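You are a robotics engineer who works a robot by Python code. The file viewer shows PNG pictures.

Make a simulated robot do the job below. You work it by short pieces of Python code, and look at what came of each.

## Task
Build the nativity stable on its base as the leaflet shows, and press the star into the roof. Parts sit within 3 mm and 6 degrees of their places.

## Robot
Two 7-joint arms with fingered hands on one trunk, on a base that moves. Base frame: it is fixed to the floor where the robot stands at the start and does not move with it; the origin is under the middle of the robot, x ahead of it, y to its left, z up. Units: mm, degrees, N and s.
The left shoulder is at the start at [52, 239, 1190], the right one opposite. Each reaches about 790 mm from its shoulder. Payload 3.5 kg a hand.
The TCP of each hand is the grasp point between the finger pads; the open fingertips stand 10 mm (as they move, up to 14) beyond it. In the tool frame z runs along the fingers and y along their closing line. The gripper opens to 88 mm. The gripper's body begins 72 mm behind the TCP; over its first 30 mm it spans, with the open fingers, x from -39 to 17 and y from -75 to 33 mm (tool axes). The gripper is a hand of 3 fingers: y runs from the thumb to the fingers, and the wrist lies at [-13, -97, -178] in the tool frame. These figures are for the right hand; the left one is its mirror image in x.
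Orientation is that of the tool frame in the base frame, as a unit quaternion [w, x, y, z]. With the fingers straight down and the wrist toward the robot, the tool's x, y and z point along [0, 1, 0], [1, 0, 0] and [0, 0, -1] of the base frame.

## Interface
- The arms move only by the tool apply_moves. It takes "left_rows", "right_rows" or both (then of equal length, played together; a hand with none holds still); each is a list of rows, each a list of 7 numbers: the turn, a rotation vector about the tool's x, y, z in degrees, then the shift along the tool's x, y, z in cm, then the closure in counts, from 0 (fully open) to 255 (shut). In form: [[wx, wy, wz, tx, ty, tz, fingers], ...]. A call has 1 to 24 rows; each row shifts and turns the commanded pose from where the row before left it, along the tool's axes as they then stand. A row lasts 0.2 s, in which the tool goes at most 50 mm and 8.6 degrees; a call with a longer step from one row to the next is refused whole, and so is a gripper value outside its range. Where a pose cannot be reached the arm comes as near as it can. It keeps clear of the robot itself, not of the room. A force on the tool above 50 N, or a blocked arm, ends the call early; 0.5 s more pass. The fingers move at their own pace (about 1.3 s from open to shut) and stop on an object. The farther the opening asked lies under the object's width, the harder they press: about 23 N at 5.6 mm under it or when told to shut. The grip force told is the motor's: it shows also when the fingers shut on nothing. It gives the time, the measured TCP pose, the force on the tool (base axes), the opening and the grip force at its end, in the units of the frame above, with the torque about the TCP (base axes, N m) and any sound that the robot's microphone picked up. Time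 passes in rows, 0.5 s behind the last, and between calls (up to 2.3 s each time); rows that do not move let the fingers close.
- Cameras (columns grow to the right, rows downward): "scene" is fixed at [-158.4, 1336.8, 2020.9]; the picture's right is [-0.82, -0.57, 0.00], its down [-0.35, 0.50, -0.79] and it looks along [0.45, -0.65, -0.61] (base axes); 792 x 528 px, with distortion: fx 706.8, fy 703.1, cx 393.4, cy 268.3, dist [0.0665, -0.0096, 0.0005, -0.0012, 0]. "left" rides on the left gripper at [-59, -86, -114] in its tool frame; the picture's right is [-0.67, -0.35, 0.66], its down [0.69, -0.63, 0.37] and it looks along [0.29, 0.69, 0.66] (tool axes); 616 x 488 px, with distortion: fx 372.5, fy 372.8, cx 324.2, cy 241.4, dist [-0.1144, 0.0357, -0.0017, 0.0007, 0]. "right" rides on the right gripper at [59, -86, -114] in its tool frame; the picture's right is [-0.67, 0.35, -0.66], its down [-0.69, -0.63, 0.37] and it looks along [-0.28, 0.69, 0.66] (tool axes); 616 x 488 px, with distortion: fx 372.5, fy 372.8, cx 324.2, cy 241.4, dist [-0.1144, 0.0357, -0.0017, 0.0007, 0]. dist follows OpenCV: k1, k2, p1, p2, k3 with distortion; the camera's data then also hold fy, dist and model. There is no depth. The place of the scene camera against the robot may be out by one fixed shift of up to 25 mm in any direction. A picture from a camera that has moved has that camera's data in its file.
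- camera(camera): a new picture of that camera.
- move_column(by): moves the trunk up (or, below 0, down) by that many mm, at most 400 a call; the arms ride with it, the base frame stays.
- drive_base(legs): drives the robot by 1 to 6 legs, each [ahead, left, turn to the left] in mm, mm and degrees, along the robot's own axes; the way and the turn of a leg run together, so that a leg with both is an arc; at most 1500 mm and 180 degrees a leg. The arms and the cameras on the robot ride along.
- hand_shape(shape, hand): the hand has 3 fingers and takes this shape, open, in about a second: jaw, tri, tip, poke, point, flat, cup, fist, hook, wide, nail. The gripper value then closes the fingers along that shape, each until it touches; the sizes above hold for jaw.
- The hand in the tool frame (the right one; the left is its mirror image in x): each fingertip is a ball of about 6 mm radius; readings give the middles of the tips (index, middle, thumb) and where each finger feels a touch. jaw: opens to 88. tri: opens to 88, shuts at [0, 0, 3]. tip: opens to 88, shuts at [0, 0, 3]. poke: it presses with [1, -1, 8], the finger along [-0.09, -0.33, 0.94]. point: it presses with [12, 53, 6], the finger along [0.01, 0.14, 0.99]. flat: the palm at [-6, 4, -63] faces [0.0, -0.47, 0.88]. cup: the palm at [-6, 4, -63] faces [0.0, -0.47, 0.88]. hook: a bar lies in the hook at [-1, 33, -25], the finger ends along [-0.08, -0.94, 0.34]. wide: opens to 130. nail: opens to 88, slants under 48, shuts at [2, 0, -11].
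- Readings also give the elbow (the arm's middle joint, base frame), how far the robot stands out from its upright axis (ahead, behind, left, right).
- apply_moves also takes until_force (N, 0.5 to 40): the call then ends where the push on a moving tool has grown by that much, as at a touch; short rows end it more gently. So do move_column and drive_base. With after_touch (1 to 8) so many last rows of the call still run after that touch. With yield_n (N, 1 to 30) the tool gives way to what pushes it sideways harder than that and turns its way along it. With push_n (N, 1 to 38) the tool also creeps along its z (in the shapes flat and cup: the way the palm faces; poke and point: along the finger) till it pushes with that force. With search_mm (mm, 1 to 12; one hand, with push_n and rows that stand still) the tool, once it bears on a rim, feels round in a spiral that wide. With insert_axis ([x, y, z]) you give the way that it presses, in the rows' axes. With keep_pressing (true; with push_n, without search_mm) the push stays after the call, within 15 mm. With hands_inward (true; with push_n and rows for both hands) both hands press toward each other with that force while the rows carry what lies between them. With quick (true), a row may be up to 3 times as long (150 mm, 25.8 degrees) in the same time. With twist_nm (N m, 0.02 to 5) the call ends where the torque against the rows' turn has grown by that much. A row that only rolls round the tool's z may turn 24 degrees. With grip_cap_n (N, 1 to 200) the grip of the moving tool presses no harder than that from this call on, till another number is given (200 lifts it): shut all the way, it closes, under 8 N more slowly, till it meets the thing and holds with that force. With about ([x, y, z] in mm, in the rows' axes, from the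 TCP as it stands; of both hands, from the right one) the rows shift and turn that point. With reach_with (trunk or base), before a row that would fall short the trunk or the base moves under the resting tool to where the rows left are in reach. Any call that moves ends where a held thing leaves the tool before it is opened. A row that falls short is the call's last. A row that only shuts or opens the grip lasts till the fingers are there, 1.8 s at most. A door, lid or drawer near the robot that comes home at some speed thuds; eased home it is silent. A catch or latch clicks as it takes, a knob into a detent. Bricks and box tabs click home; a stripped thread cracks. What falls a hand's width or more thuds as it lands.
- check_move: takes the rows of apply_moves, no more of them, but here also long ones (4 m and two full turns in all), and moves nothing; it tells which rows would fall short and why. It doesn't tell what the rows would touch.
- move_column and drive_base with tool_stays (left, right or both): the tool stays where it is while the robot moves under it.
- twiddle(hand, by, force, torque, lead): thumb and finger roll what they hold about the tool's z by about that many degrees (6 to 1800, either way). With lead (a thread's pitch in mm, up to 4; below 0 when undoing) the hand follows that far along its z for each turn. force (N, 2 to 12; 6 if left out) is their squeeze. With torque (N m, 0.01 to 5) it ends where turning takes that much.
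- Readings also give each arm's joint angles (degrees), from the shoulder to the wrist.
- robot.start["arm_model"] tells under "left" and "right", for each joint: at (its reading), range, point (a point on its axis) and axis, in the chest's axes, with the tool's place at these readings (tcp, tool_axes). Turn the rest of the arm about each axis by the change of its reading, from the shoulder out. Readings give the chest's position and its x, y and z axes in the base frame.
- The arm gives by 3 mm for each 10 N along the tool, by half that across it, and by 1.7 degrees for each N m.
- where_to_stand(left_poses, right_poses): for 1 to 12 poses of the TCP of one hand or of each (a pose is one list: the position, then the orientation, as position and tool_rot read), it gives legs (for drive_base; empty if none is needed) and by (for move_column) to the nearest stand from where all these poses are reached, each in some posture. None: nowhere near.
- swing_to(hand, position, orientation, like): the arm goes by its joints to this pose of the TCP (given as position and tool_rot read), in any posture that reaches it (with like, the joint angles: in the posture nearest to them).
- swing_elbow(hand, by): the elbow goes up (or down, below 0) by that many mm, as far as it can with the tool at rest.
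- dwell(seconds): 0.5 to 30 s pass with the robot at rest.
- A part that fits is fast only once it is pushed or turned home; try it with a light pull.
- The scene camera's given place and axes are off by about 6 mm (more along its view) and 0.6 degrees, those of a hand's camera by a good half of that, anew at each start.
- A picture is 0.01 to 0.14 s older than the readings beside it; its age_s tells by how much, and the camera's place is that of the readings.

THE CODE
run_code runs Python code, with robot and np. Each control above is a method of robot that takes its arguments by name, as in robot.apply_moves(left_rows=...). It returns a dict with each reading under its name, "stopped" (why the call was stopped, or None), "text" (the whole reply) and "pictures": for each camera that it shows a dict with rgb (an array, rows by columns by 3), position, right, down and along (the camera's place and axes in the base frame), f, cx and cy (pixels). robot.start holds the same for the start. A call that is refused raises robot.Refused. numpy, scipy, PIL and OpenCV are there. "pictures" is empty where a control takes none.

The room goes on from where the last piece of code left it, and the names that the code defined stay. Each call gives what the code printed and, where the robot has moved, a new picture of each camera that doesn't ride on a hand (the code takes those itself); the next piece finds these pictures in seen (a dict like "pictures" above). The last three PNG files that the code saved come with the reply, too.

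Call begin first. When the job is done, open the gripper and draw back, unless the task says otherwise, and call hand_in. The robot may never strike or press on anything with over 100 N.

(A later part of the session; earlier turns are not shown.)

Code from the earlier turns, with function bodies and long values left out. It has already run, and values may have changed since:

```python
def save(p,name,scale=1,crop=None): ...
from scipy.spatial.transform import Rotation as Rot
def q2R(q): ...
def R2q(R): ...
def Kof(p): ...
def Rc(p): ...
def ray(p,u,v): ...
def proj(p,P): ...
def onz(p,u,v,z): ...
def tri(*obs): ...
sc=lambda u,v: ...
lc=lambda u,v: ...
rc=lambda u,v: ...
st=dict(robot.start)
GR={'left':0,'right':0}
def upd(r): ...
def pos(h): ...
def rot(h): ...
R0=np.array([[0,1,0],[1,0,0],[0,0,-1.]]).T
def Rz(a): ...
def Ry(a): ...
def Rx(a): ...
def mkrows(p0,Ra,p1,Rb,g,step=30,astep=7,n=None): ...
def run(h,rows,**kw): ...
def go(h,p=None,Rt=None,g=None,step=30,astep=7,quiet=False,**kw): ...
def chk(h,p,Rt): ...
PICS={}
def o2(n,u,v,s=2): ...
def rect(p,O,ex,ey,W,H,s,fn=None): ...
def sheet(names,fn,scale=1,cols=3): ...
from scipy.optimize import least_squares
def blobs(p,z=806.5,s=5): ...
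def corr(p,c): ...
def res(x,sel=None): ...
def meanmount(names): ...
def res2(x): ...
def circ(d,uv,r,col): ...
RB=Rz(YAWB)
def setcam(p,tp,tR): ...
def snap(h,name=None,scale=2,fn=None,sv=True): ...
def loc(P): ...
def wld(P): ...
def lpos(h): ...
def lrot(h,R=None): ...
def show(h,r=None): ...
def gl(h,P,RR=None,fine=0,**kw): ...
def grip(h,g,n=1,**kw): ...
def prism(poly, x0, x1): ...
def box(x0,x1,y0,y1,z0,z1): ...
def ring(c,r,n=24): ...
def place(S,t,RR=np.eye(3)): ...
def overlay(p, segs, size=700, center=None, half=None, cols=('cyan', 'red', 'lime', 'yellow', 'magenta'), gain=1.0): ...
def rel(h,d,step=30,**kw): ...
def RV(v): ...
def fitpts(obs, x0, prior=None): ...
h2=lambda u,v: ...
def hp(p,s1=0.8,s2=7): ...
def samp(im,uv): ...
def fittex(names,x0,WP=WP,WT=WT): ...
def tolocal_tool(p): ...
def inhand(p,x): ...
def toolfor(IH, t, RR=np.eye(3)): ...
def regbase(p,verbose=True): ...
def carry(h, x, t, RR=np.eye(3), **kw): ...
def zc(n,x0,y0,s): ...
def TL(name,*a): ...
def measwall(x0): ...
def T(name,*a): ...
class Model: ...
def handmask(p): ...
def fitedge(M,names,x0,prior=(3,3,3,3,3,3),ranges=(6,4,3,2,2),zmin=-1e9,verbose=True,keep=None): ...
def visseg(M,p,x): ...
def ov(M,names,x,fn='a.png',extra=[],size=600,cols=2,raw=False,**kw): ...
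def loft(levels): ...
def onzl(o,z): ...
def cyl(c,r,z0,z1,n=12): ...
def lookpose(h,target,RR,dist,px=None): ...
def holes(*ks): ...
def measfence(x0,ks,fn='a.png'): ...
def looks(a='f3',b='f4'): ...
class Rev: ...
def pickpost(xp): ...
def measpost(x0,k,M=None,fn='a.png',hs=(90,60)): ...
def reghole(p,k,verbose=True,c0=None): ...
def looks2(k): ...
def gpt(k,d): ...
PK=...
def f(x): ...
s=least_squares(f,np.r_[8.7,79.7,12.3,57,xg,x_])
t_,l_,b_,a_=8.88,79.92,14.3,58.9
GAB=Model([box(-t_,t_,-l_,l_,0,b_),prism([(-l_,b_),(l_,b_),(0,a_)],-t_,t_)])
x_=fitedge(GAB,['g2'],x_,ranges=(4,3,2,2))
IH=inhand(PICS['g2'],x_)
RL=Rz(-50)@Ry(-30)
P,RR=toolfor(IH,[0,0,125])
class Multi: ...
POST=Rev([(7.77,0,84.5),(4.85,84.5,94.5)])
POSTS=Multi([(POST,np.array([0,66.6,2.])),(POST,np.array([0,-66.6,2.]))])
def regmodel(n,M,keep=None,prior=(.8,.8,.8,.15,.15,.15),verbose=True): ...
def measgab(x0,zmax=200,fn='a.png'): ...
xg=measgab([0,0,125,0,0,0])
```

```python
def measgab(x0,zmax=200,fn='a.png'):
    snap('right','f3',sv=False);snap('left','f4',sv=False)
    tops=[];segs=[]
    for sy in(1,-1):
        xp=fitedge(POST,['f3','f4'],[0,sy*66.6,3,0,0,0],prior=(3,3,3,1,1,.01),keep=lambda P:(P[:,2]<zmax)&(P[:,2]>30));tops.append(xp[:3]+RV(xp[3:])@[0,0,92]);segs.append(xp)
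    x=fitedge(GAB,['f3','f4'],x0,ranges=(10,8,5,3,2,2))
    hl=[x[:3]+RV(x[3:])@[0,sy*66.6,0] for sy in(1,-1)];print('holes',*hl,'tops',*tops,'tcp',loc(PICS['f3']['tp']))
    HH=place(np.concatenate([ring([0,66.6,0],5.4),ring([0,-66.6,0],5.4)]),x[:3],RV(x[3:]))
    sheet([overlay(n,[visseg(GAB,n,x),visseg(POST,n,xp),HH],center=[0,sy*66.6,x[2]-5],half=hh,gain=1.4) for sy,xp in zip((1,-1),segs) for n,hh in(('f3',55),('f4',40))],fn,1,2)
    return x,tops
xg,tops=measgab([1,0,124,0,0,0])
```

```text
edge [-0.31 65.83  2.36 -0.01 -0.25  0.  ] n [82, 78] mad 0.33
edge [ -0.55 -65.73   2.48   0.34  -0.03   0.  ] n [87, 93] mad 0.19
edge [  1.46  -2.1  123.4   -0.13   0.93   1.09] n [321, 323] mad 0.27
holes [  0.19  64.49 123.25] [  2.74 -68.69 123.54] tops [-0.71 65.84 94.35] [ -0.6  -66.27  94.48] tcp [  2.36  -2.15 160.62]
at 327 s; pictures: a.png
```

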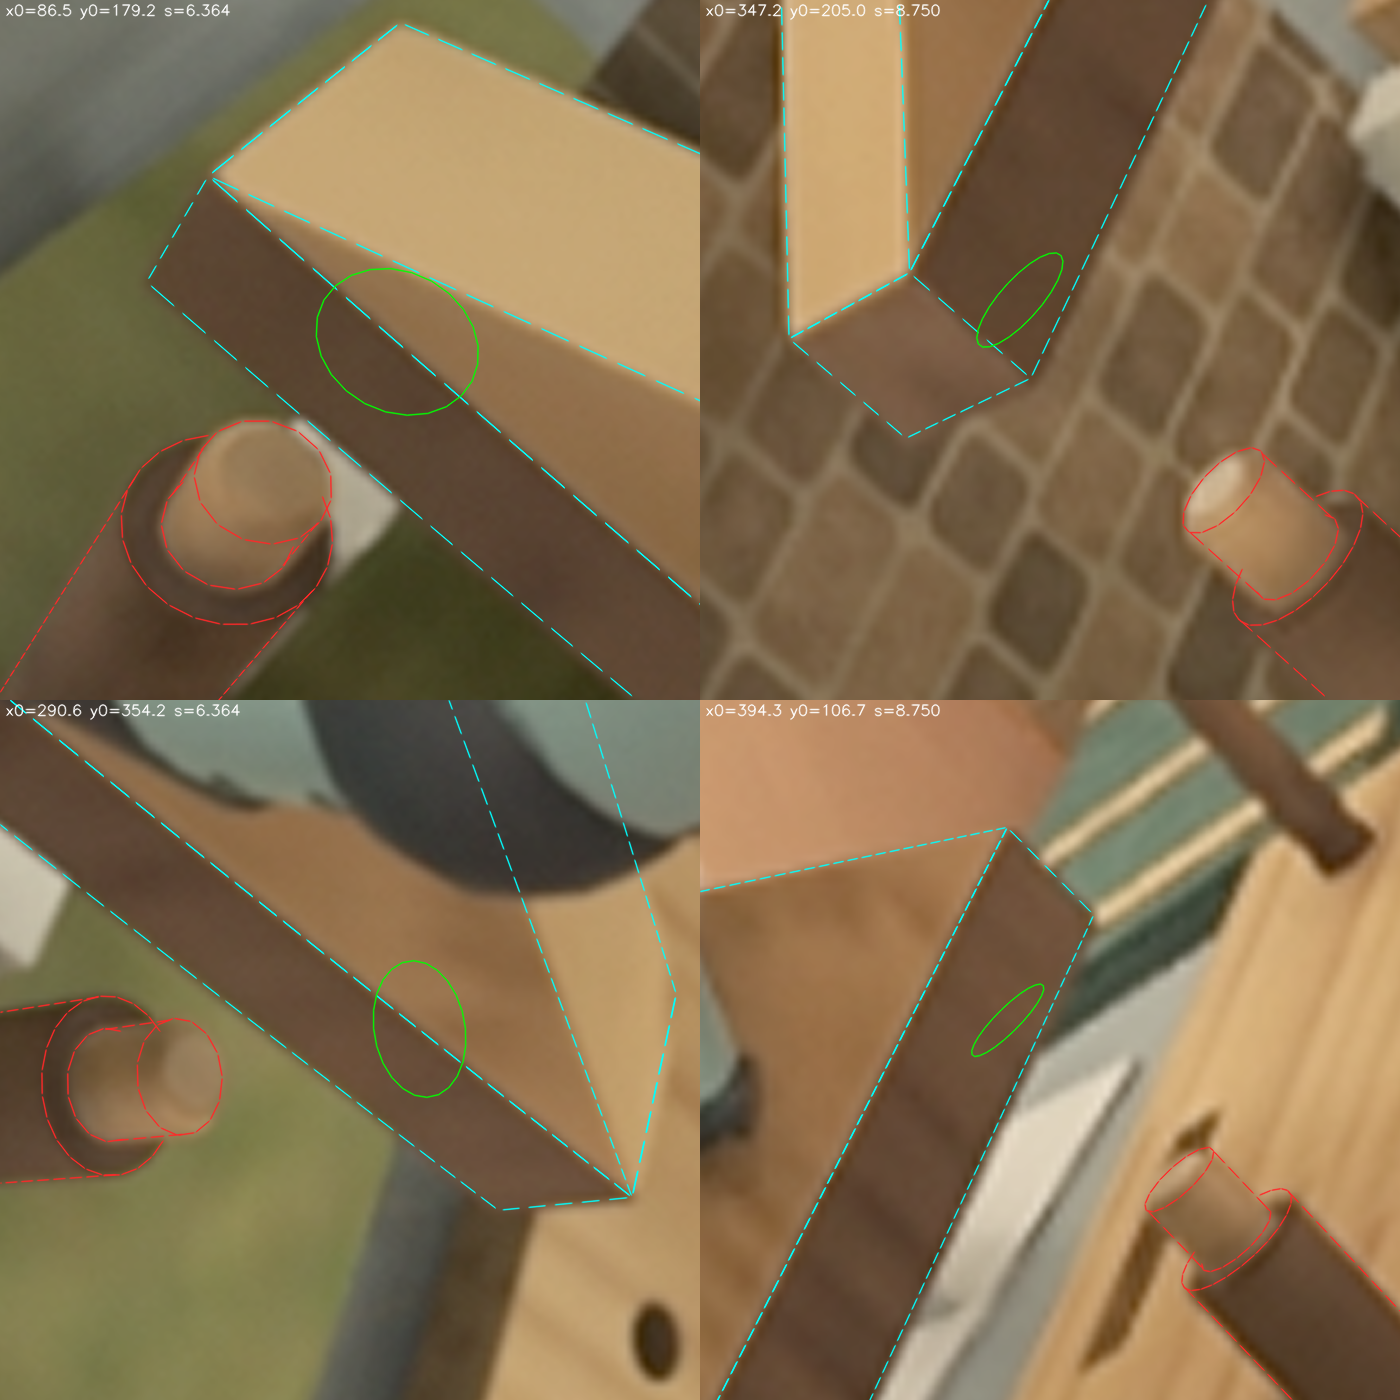

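```python
def tgt(tops,z):
    c=(tops[0]+tops[1])/2;d=tops[0]-tops[1];return [c[0],c[1],z],Rz(np.degrees(np.arctan2(-d[0],d[1])))
t,RR=tgt(tops,103)
carry('right',xg,t,RR,step=5,astep=2)
xg,tops=measgab([*t,0,0,0],zmax=86)
```

```text
t328.1 right L [  0.26  -0.75 139.65] rot [ 1.39 -1.68 -0.08] F [ 0.1 -0.3 -0.8] T [0. 0. 0.] open 11.9 grip 14.9 stop None
    {'right_touch': [[7.0, 8.6, 2.9], [-7.0, 9.4, 3.4], [0.1, -9.3, 2.5]]}
edge [-1.15 66.31  1.34 -0.09  0.1  -0.  ] n [51, 62] mad 0.22
edge [ -0.76 -65.31   1.67   0.39  -0.1   -0.  ] n [59, 71] mad 0.05
edge [ -1.25   0.2  102.93   0.08   0.18   0.04] n [321, 324] mad 0.27
holes [ -1.31  66.8  103.02] [ -1.2  -66.4  102.85] tops [-0.99 66.46 93.34] [ -0.92 -65.94  93.67] tcp [ -0.59   0.05 139.86]
at 328 s; pictures: scene, a.png
```

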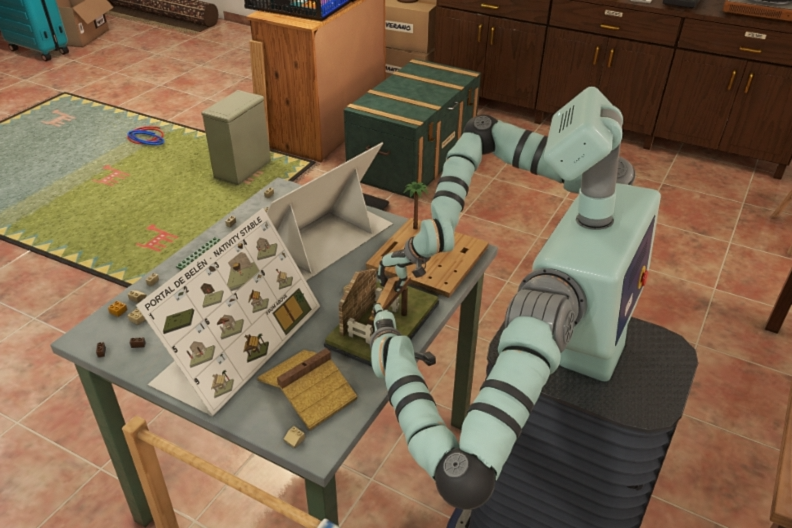

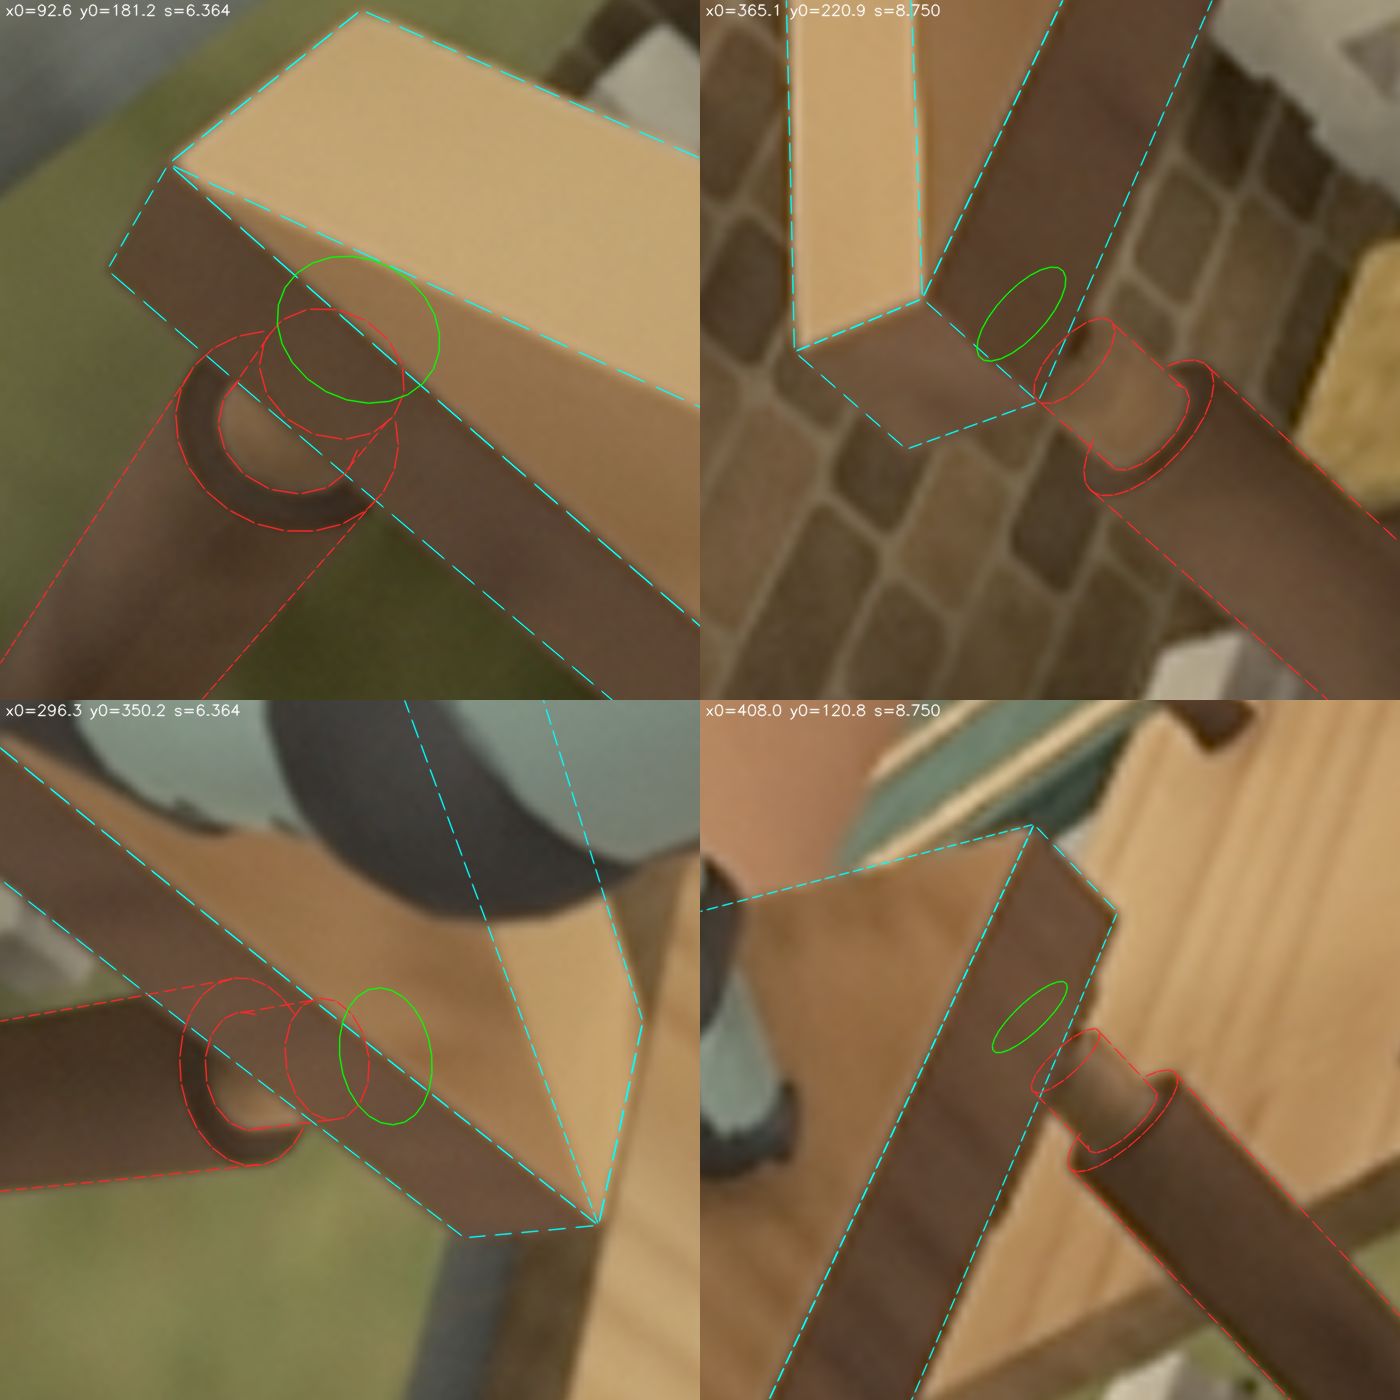

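```python
rel('right',[0.3,0,-21],step=1.5,until_force=4)
z=lpos('right')[2]
xg,tops=measgab([-1,0,z-36.9,0,0,0],zmax=70)
```

```text
t331.6 right L [  0.28   0.65 124.65] rot [ 1.39 -1.68 -0.08] F [-0.6 -0.8 -0.6] T [-0.   -0.04  0.03] open 12.0 grip 15.1 stop stopped in row 15 (right hand): the force on the tool changed by as much as was asked; the commanded pose now lies on the row's line, as far along as the tool got
    {'right_touch': [[7.1, 8.8, 3.3], [-7.4, 9.2, 2.8], [0.1, -9.4, 1.4]], 'stopped in row 15 (right hand)': "the force on the tool changed by as much as was asked; the commanded pose now lies on the row's line, as far along as the tool got"}
edge [-0.58 65.92  3.01 -0.11  0.84  0.  ] n [21, 22] mad 0.23
edge [ -0.52 -66.2    3.    -0.06  -0.01   0.  ] n [27, 31] mad 0.24
edge [-0.18  1.12 86.49 -0.    0.86  0.04] n [317, 317] mad 0.27
holes [-0.23 67.72 86.49] [ -0.14 -65.48  86.5 ] tops [ 0.77 66.1  95.  ] [ -0.54 -66.1   95.  ] tcp [  0.37   0.92 123.92]
at 332 s; pictures: scene, a.png
```

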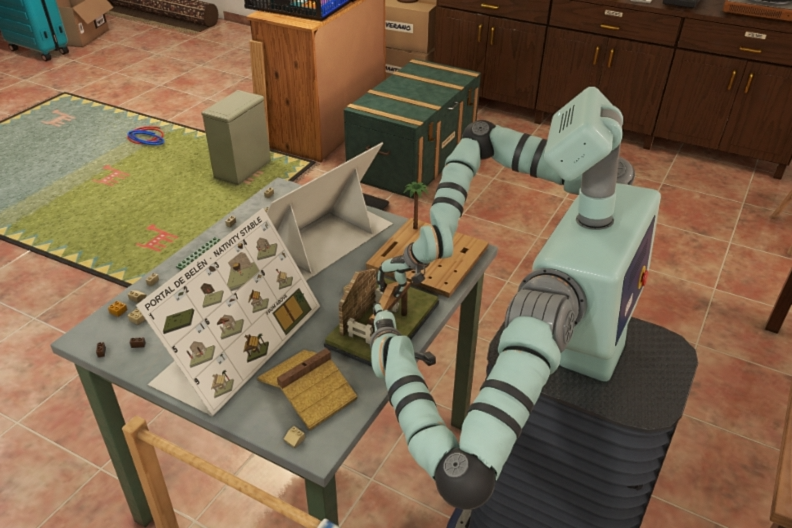

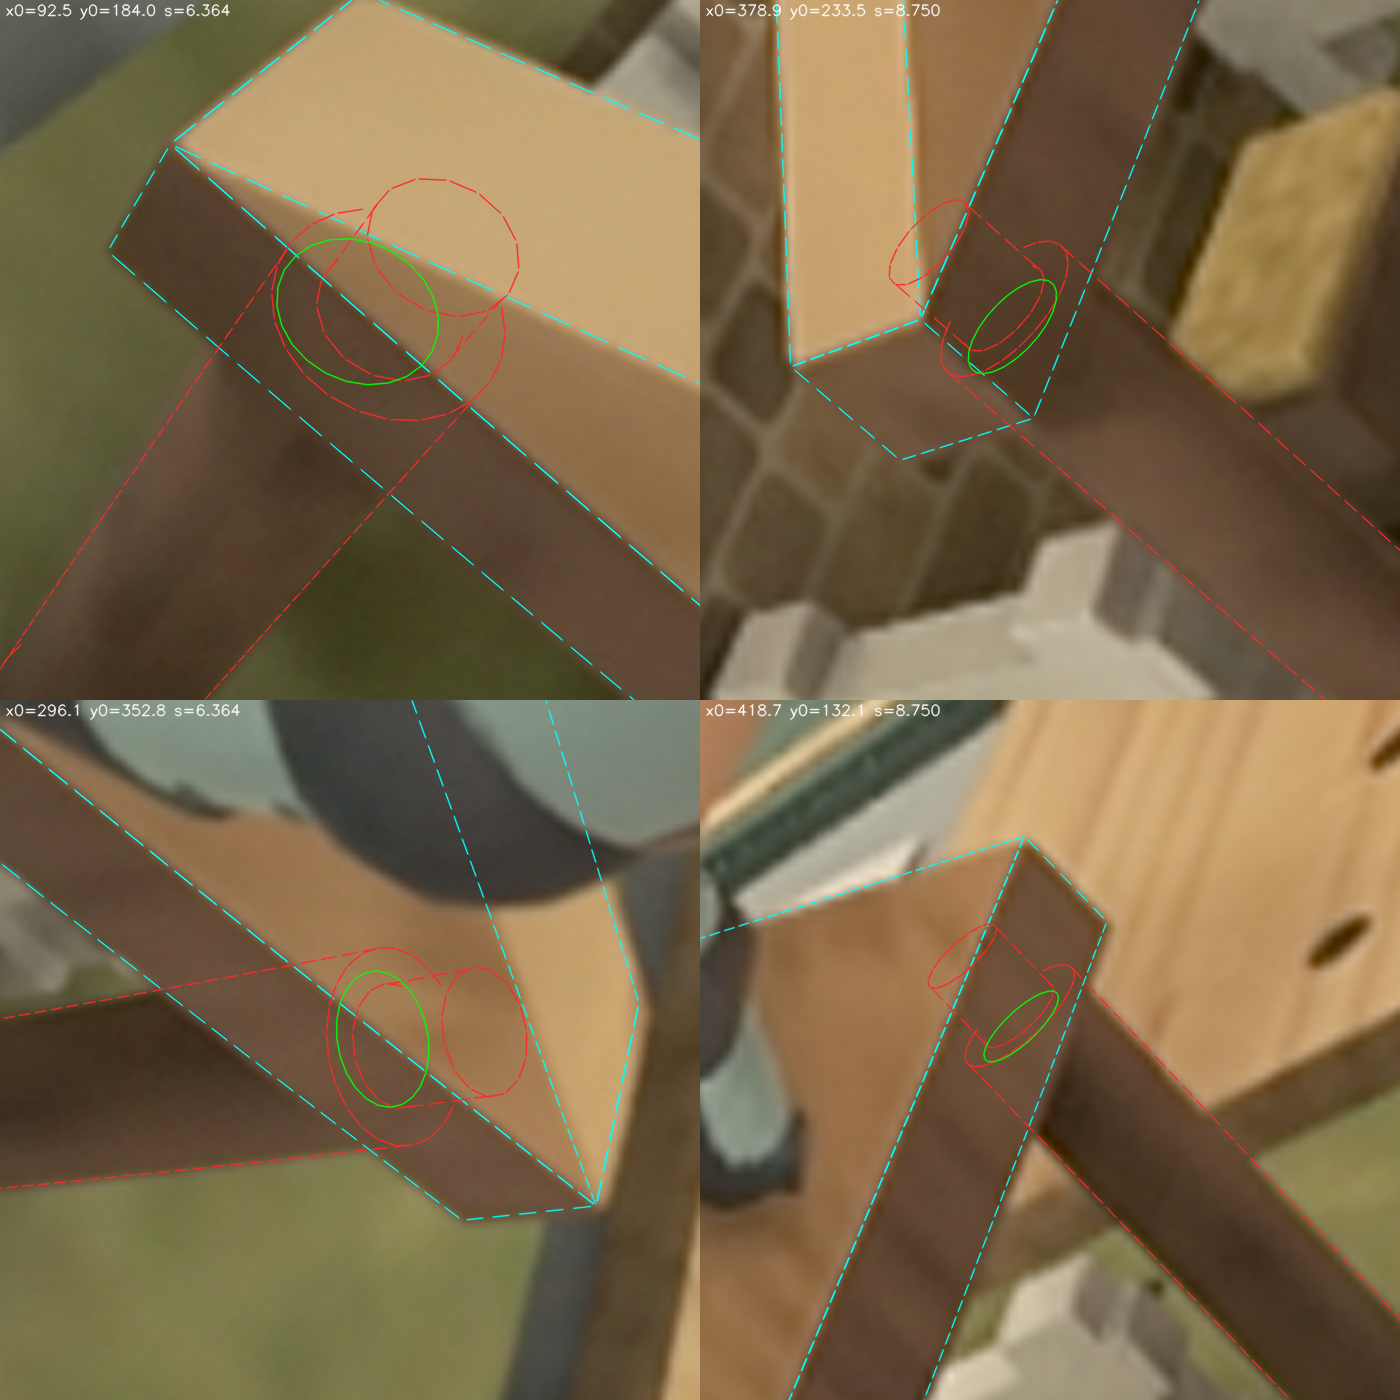

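```python
rel('right',[0,0,-6],step=1,until_force=8)
grip('right',150,3)
rel('right',[0,0,50],step=8,until_force=4)
xg,tops=measgab([0,0,86.5,0,0,0],zmax=70,fn='b.png')
gl('right',[-40,-170,210],Rz(20))
r=upd(robot.hand_shape(shape='tri',hand='left'));GR['left']=0
gl('left',[-20,300,170],Rz(-20))
snap('left','ro0')
gl('left',[50,290,130],Rz(-20))
snap('left','ro1');
```

```text
t333.2 right L [  0.81   0.91 123.05] rot [ 1.39 -1.68 -0.08] F [-0.6 -0.2  1.4] T [0.01 0.03 0.01] open 12.1 grip 15.2 stop stopped in row 5 (right hand): the force on the tool changed by as much as was asked; the commanded pose now lies on the row's line, as far along as the tool got
    {'right_touch': [[8.2, 8.6, 3.2], [-6.7, 9.6, 3.2], [-0.4, -9.3, 1.8]], 'stopped in row 5 (right hand)': "the force on the tool changed by as much as was asked; the commanded pose now lies on the row's line, as far along as the tool got"}
t335.2 right L [  0.43   1.14 121.35] rot [ 1.39 -1.68 -0.08] F [-0.3  0.4 -0.6] T [ 0.02 -0.    0.03] open 33.6 grip 0.1 stop None
    {'left_mean force': [-0.02, -0.07, 0.01], 'right_mean force': [-0.12, 0.08, 0.36]}
    tips [[8.0, 24.1, 4.1], [-7.5, 24.2, 3.8], [-0.2, -24.4, 3.1]]
t337.6 right L [  0.98   0.59 172.55] rot [ 1.39 -1.68 -0.08] F [ 0.  -0.8 -0.2] T [ 0.02 -0.   -0.03] open 33.6 grip 0.1 stop None
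edge [-1.79 66.89  3.   -0.17  0.17 -0.  ] n [24, 21] mad 0.16
edge [  0.79 -67.01   3.     0.3   -0.16  -0.  ] n [24, 31] mad 0.27
edge [ 0.01  0.25 86.08  0.05  0.57 -0.12] n [313, 329] mad 0.24
holes [ 0.14 66.85 86.14] [ -0.13 -66.35  86.02] tops [-1.52 67.16 95.  ] [  0.53 -67.5   95.  ] tcp [  0.7    1.46 172.51]
t339.4 right L [ -41.01 -169.79  208.65] rot [-0.01 -0.16 19.88] F [-0.1  0.2 -0.4] T [ 0.    0.05 -0.01] open 34.0 grip 0.0 stop None
t342.1 left L [-19.49 299.73 169.95] rot [ -0.33   0.01 -19.82] F [0.1 0.4 0. ] T [-0.01 -0.02 -0.02] open 86.1 grip 0.0 stop None
t343.1 left L [ 51.12 292.12 128.75] rot [  0.1    0.4  -20.14] F [-0.3  0.1 -0.2] T [-0.   -0.03 -0.01] open 86.1 grip 0.2 stop None
at 343 s; pictures: scene, b.png, ro0.png, ro1.png
```

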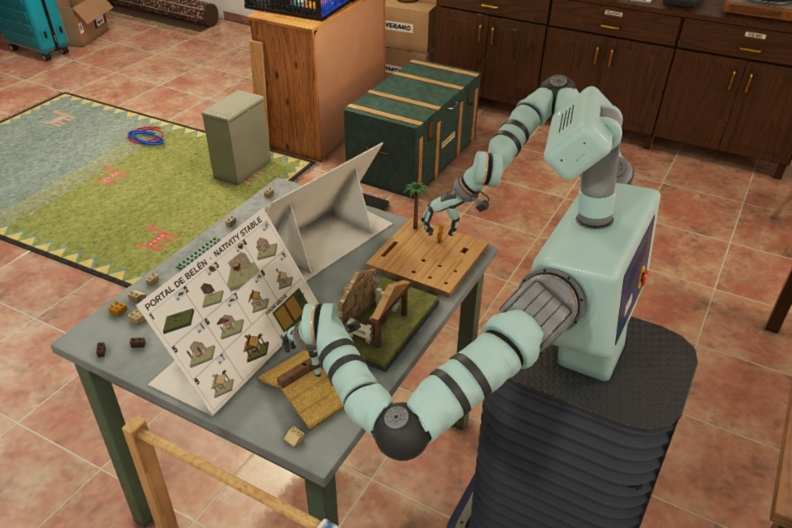

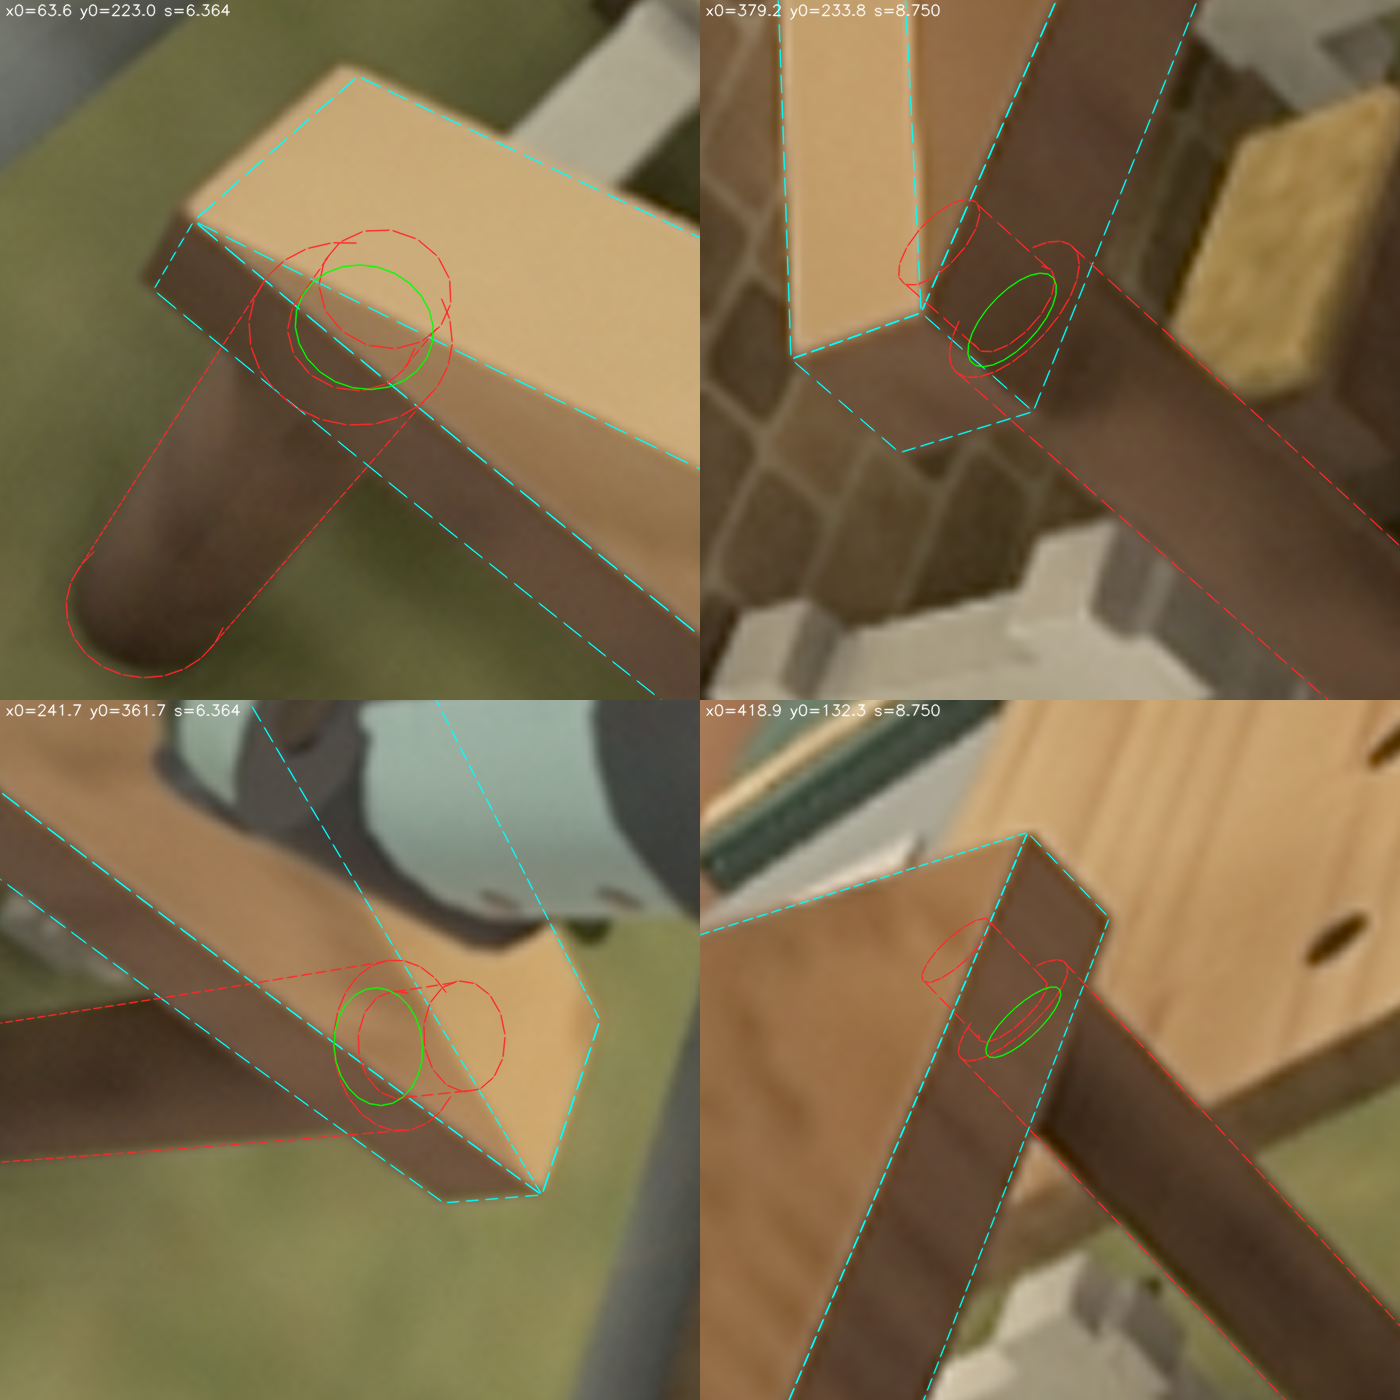

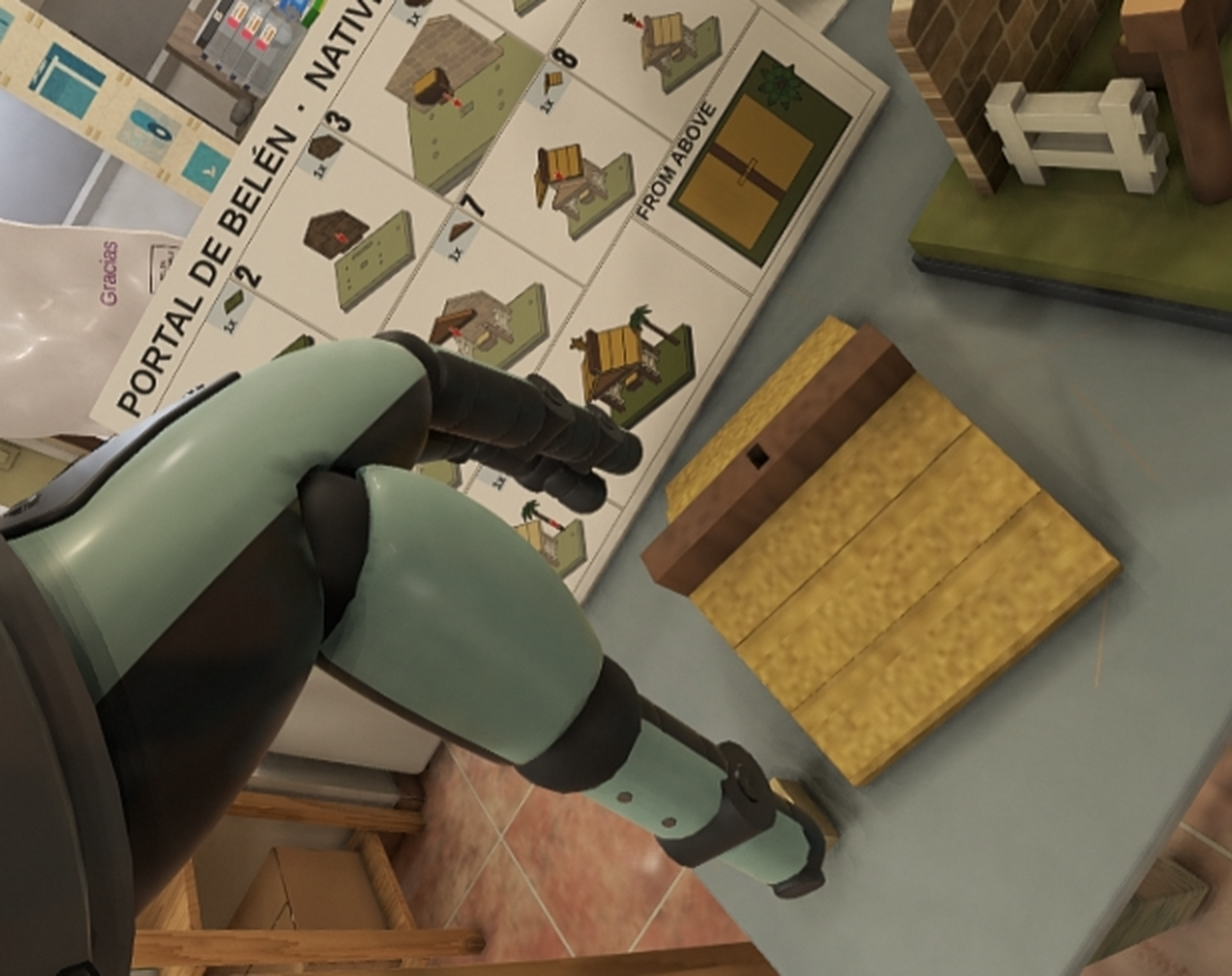

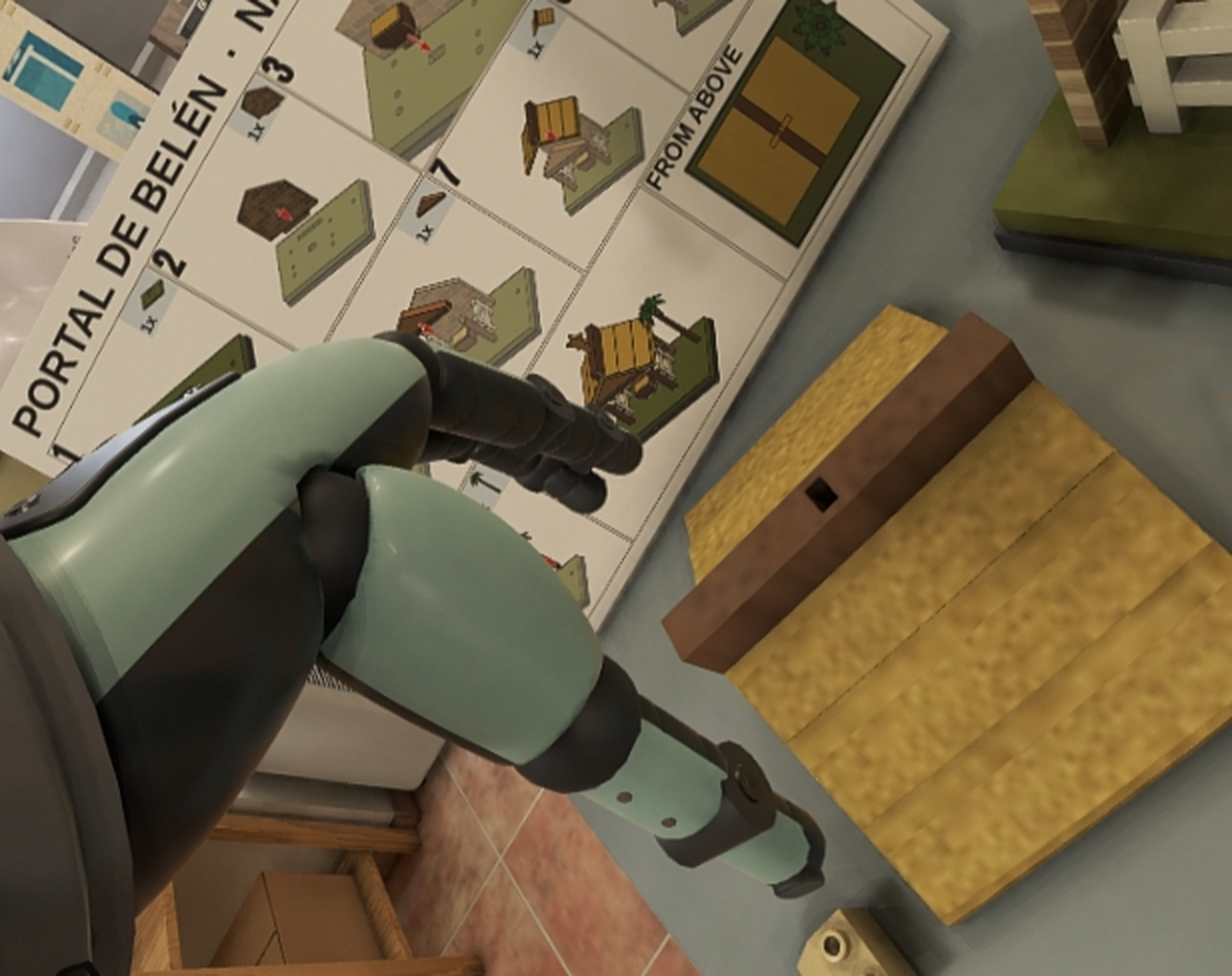

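```python
gl('left',[100,320,140],Rz(-65))
snap('left','ro2');
```

```text
t345.1 left L [ 98.99 318.23 141.45] rot [  0.32  -0.53 -65.37] F [ 0.4 -0.2 -0.8] T [ 0.    0.02 -0.01] open 86.1 grip 0.0 stop None
at 345 s; pictures: scene, ro2.png
```

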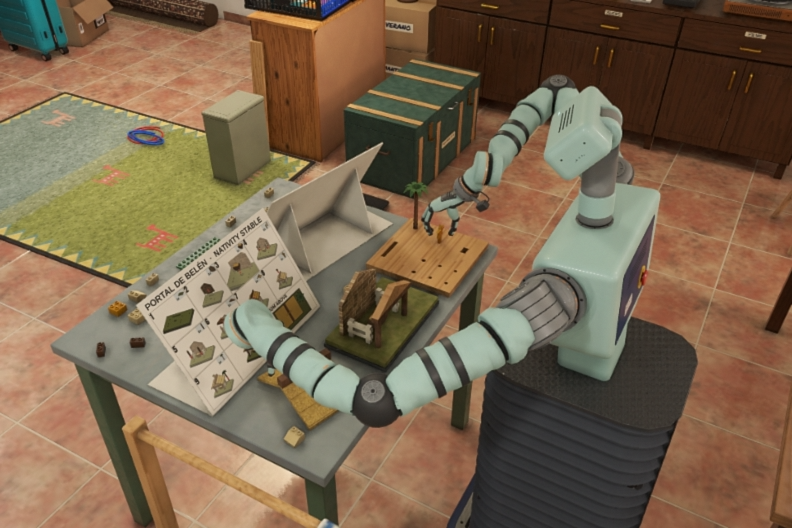

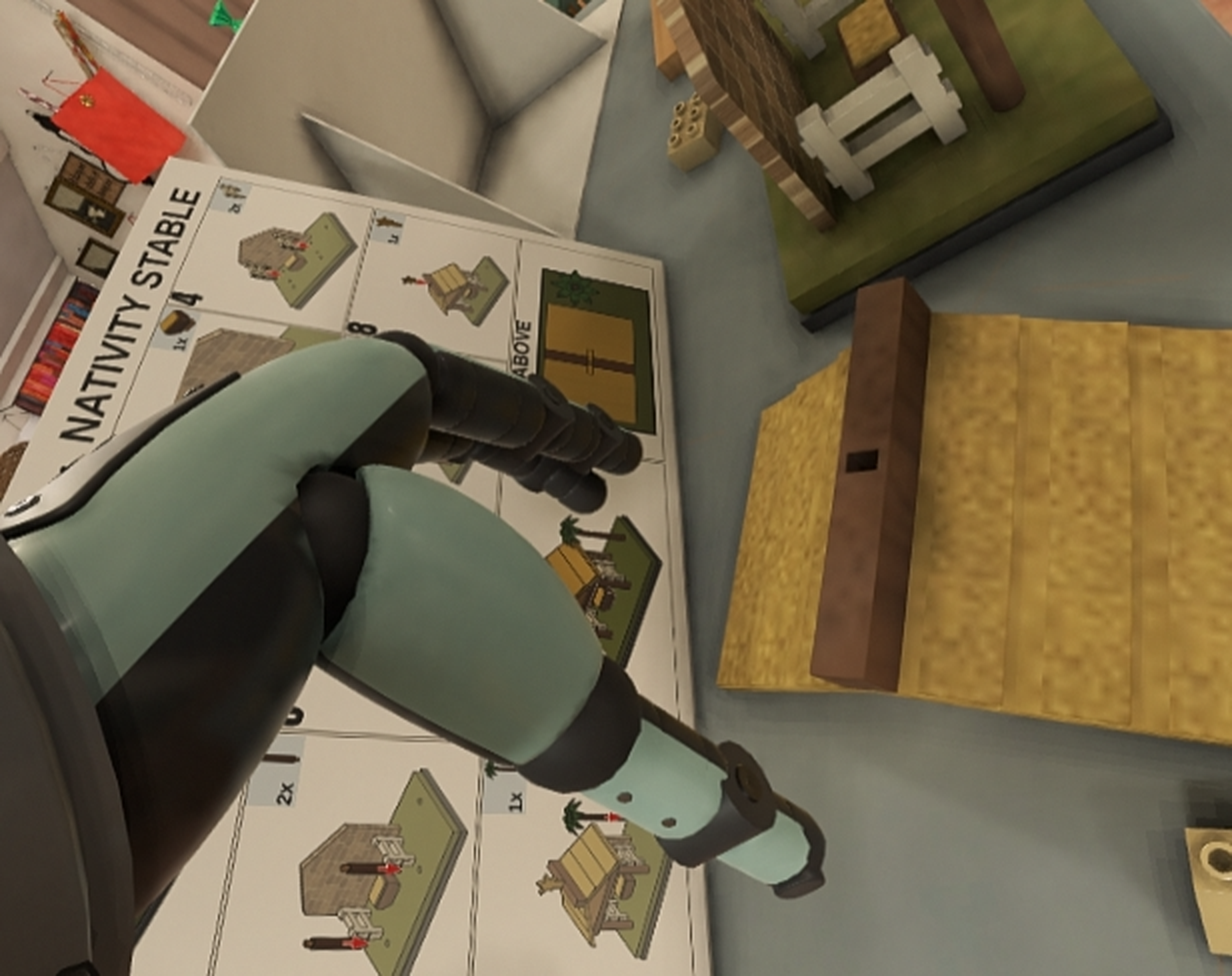

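```python
a1=T('R top far',('ro0',866,322),('ro1',972,312),('ro2',858,287))
a2=T('R top near',('ro0',893,343),('ro1',1012,339),('ro2',905,276))
a3=T('R bot near',('ro0',916,372),('ro1',1035,378),('ro2',931,313))
b1=T('L top far',('ro0',641,555),('ro1',663,622),('ro2',810,674))
b2=T('L top near',('ro0',658,583),('ro1',683,659),('ro2',866,680))
b3=T('L bot near',('ro0',689,596),('ro1',722,673),('ro2',898,690))
hc=T('hole',('ro0',758,455),('ro1',821,494),('ro2',861,461))
e1=T('eave near L',('ro0',858,787),('ro1',951,925))
e2=T('eave far R',('ro0',832,315),('ro1',890,304),('ro2',762,412))
e3=T('eave far L',('ro0',665,489),('ro1',685,519),('ro2',717,686))
c=(a1+a2+b1+b2)/4;d=(b1+b2-a1-a2)/2;th=np.degrees(np.arctan2(d[1],d[0]));print(c,th,np.linalg.norm(d))
for v in(a1,a2,a3,b1,b2,b3,hc,e1,e2,e3): print((v-c)@Rz(th))
```

```text
R top far        L [ 69.41 181.94  60.08]  e [0.55 0.63 0.15]
R top near       L [ 53.43 187.01  59.33]  e [0.48 0.86 0.47]
R bot near       L [ 54.16 187.08  35.81]  e [0.56 0.87 0.43]
L top far        L [112.44 310.16  58.76]  e [0.58 0.55 0.07]
L top near       L [ 96.26 315.39  57.9 ]  e [0.64 1.36 0.78]
L bot near       L [ 95.33 315.2   37.84]  e [0.54 1.01 0.49]
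hole             L [ 83.28 248.43  59.32]  e [0.22 0.39 0.26]
eave near L      L [ 11.53 345.84 -24.46]  e [0.48 0.48]
eave far R       L [156.3  153.29 -13.12]  e [0.63 0.63 0.01]
eave far L       L [197.22 282.23 -11.74]  e [0.73 0.79 0.22]
[ 82.88 248.63  59.02] 71.498122920133 135.295513620395
[-67.51  -8.38   1.07]
[-67.78   8.38   0.31]
[-67.48   7.71 -23.2 ]
[67.73 -8.51 -0.26]
[67.56  8.51 -1.12]
[ 67.08   9.32 -21.17]
[-0.06 -0.44  0.31]
[ 69.55  98.51 -83.48]
[-67.11 -99.87 -72.13]
[ 68.15 -97.77 -70.76]
at 345 s; pictures: none, as the robot has not moved
```

```python
RIDGE=Model([box(-67.7,67.7,-8.55,8.55,-22,0)])
HOLE=box(-3.9,3.9,-6,6,0,0)
xr=fitedge(RIDGE,['ro0','ro1','ro2'],[82.9,248.6,59,0,0,71.5],keep=lambda P:P[:,2]>-18)
ov(RIDGE,['ro0','ro1','ro2'],xr,fn='b.png',cols=3,extra=[place(HOLE,xr[:3],RV(xr[3:]))])
ps=xr[5]-90
gl('left',[xr[0],xr[1],110],Rz(ps),g=150)
gl('left',[xr[0],xr[1],80],Rz(ps),fine=1)
gl('left',[xr[0],xr[1],51.5],Rz(ps),until_force=4)
snap('left','ro3',sv=False);x_=fitedge(RIDGE,['ro3'],xr,keep=lambda P:P[:,2]>-18,prior=(2,2,.2,.2,.2,1));print(loc(PICS['ro3']['tp']))
grip('left',195,2)
grip('left',255,3,grip_cap_n=20)
z0=lpos('left')[2]
rel('left',[0,0,15],step=4,until_force=8)
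rel('left',[0,0,25],step=10)
p=snap('left','ro4')
x_=fitedge(RIDGE,['ro4'],x_+[0,0,loc(p['tp'])[2]-z0,0,0,0],keep=lambda P:P[:,2]>-18,prior=(2,2,.5,3,3,3),ranges=(10,6,4,3,2))
ov(RIDGE,['ro4'],x_,gain=1.2,raw=True,size=700)
```

```text
edge [ 82.7  248.77  60.03  -2.19  -1.58  71.72] n [133, 134, 124] mad 0.34
t346.9 left L [ 82.68 249.19 110.15] rot [ -0.23   0.42 -17.78] F [ 0.5 -0.3 -0.5] T [0.01 0.02 0.01] open 36.0 grip 0.1 stop None
t348.5 left L [ 83.15 250.05  79.85] rot [  0.23  -0.42 -18.35] F [-0.2 -0.8 -0.4] T [-0.01  0.02 -0.02] open 36.3 grip 0.0 stop None
t350.0 left L [ 83.04 246.45  51.35] rot [ -0.16   0.17 -18.35] F [1.1 0.9 0.9] T [0.01 0.02 0.03] open 36.2 grip 0.1 stop None
    {'left_touch': [None, None, [-0.2, -36.6, -8.6]]}
edge [ 82.44 249.26  60.02  -2.18  -1.57  70.08] n [32] mad 0.46
[ 82.95 247.25  51.39]
t351.3 left L [ 82.95 246.55  51.25] rot [ -0.16   0.01 -18.35] F [ 0.9 -0.3 -0.5] T [ 0.03 -0.    0.04] open 18.4 grip 0.0 stop None
    {'left_mean force': [0.35, 0.13, 0.02], 'right_mean force': [-0.01, -0.21, -0.05]}
    tips [[-6.6, 15.7, 3.8], [7.3, 16.2, 2.7], [0.0, -17.1, 3.3]]
t353.0 left L [ 82.96 246.65  51.25] rot [ -0.16   0.01 -18.35] F [0.  0.4 0.9] T [-0.01 -0.02 -0.01] open 0.4 grip 19.9 stop None
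    {'left_mean force': [-0.06, -0.1, -0.09], 'right_mean force': [-0.02, 0.19, -0.21]}
    tips [[-4.4, 2.9, 3.9], [8.1, 0.0, 2.1], [0.2, -1.5, 1.2]]
t354.3 left L [ 82.45 247.7   65.55] rot [ -0.16   0.17 -18.35] F [0.2 0.3 1.1] T [-0.02  0.01 -0.01] open 0.4 grip 20.0 stop None
t355.4 left L [ 82.11 248.44  91.35] rot [ -0.16   0.17 -18.35] F [-0.7 -0.4  0.2] T [ 0.01 -0.03 -0.02] open 0.4 grip 19.6 stop None
edge [ 79.6  249.3   99.78  19.55  12.62  65.67] n [38] mad 0.41
at 355 s; pictures: scene, b.png, ro4.png, a.png
```

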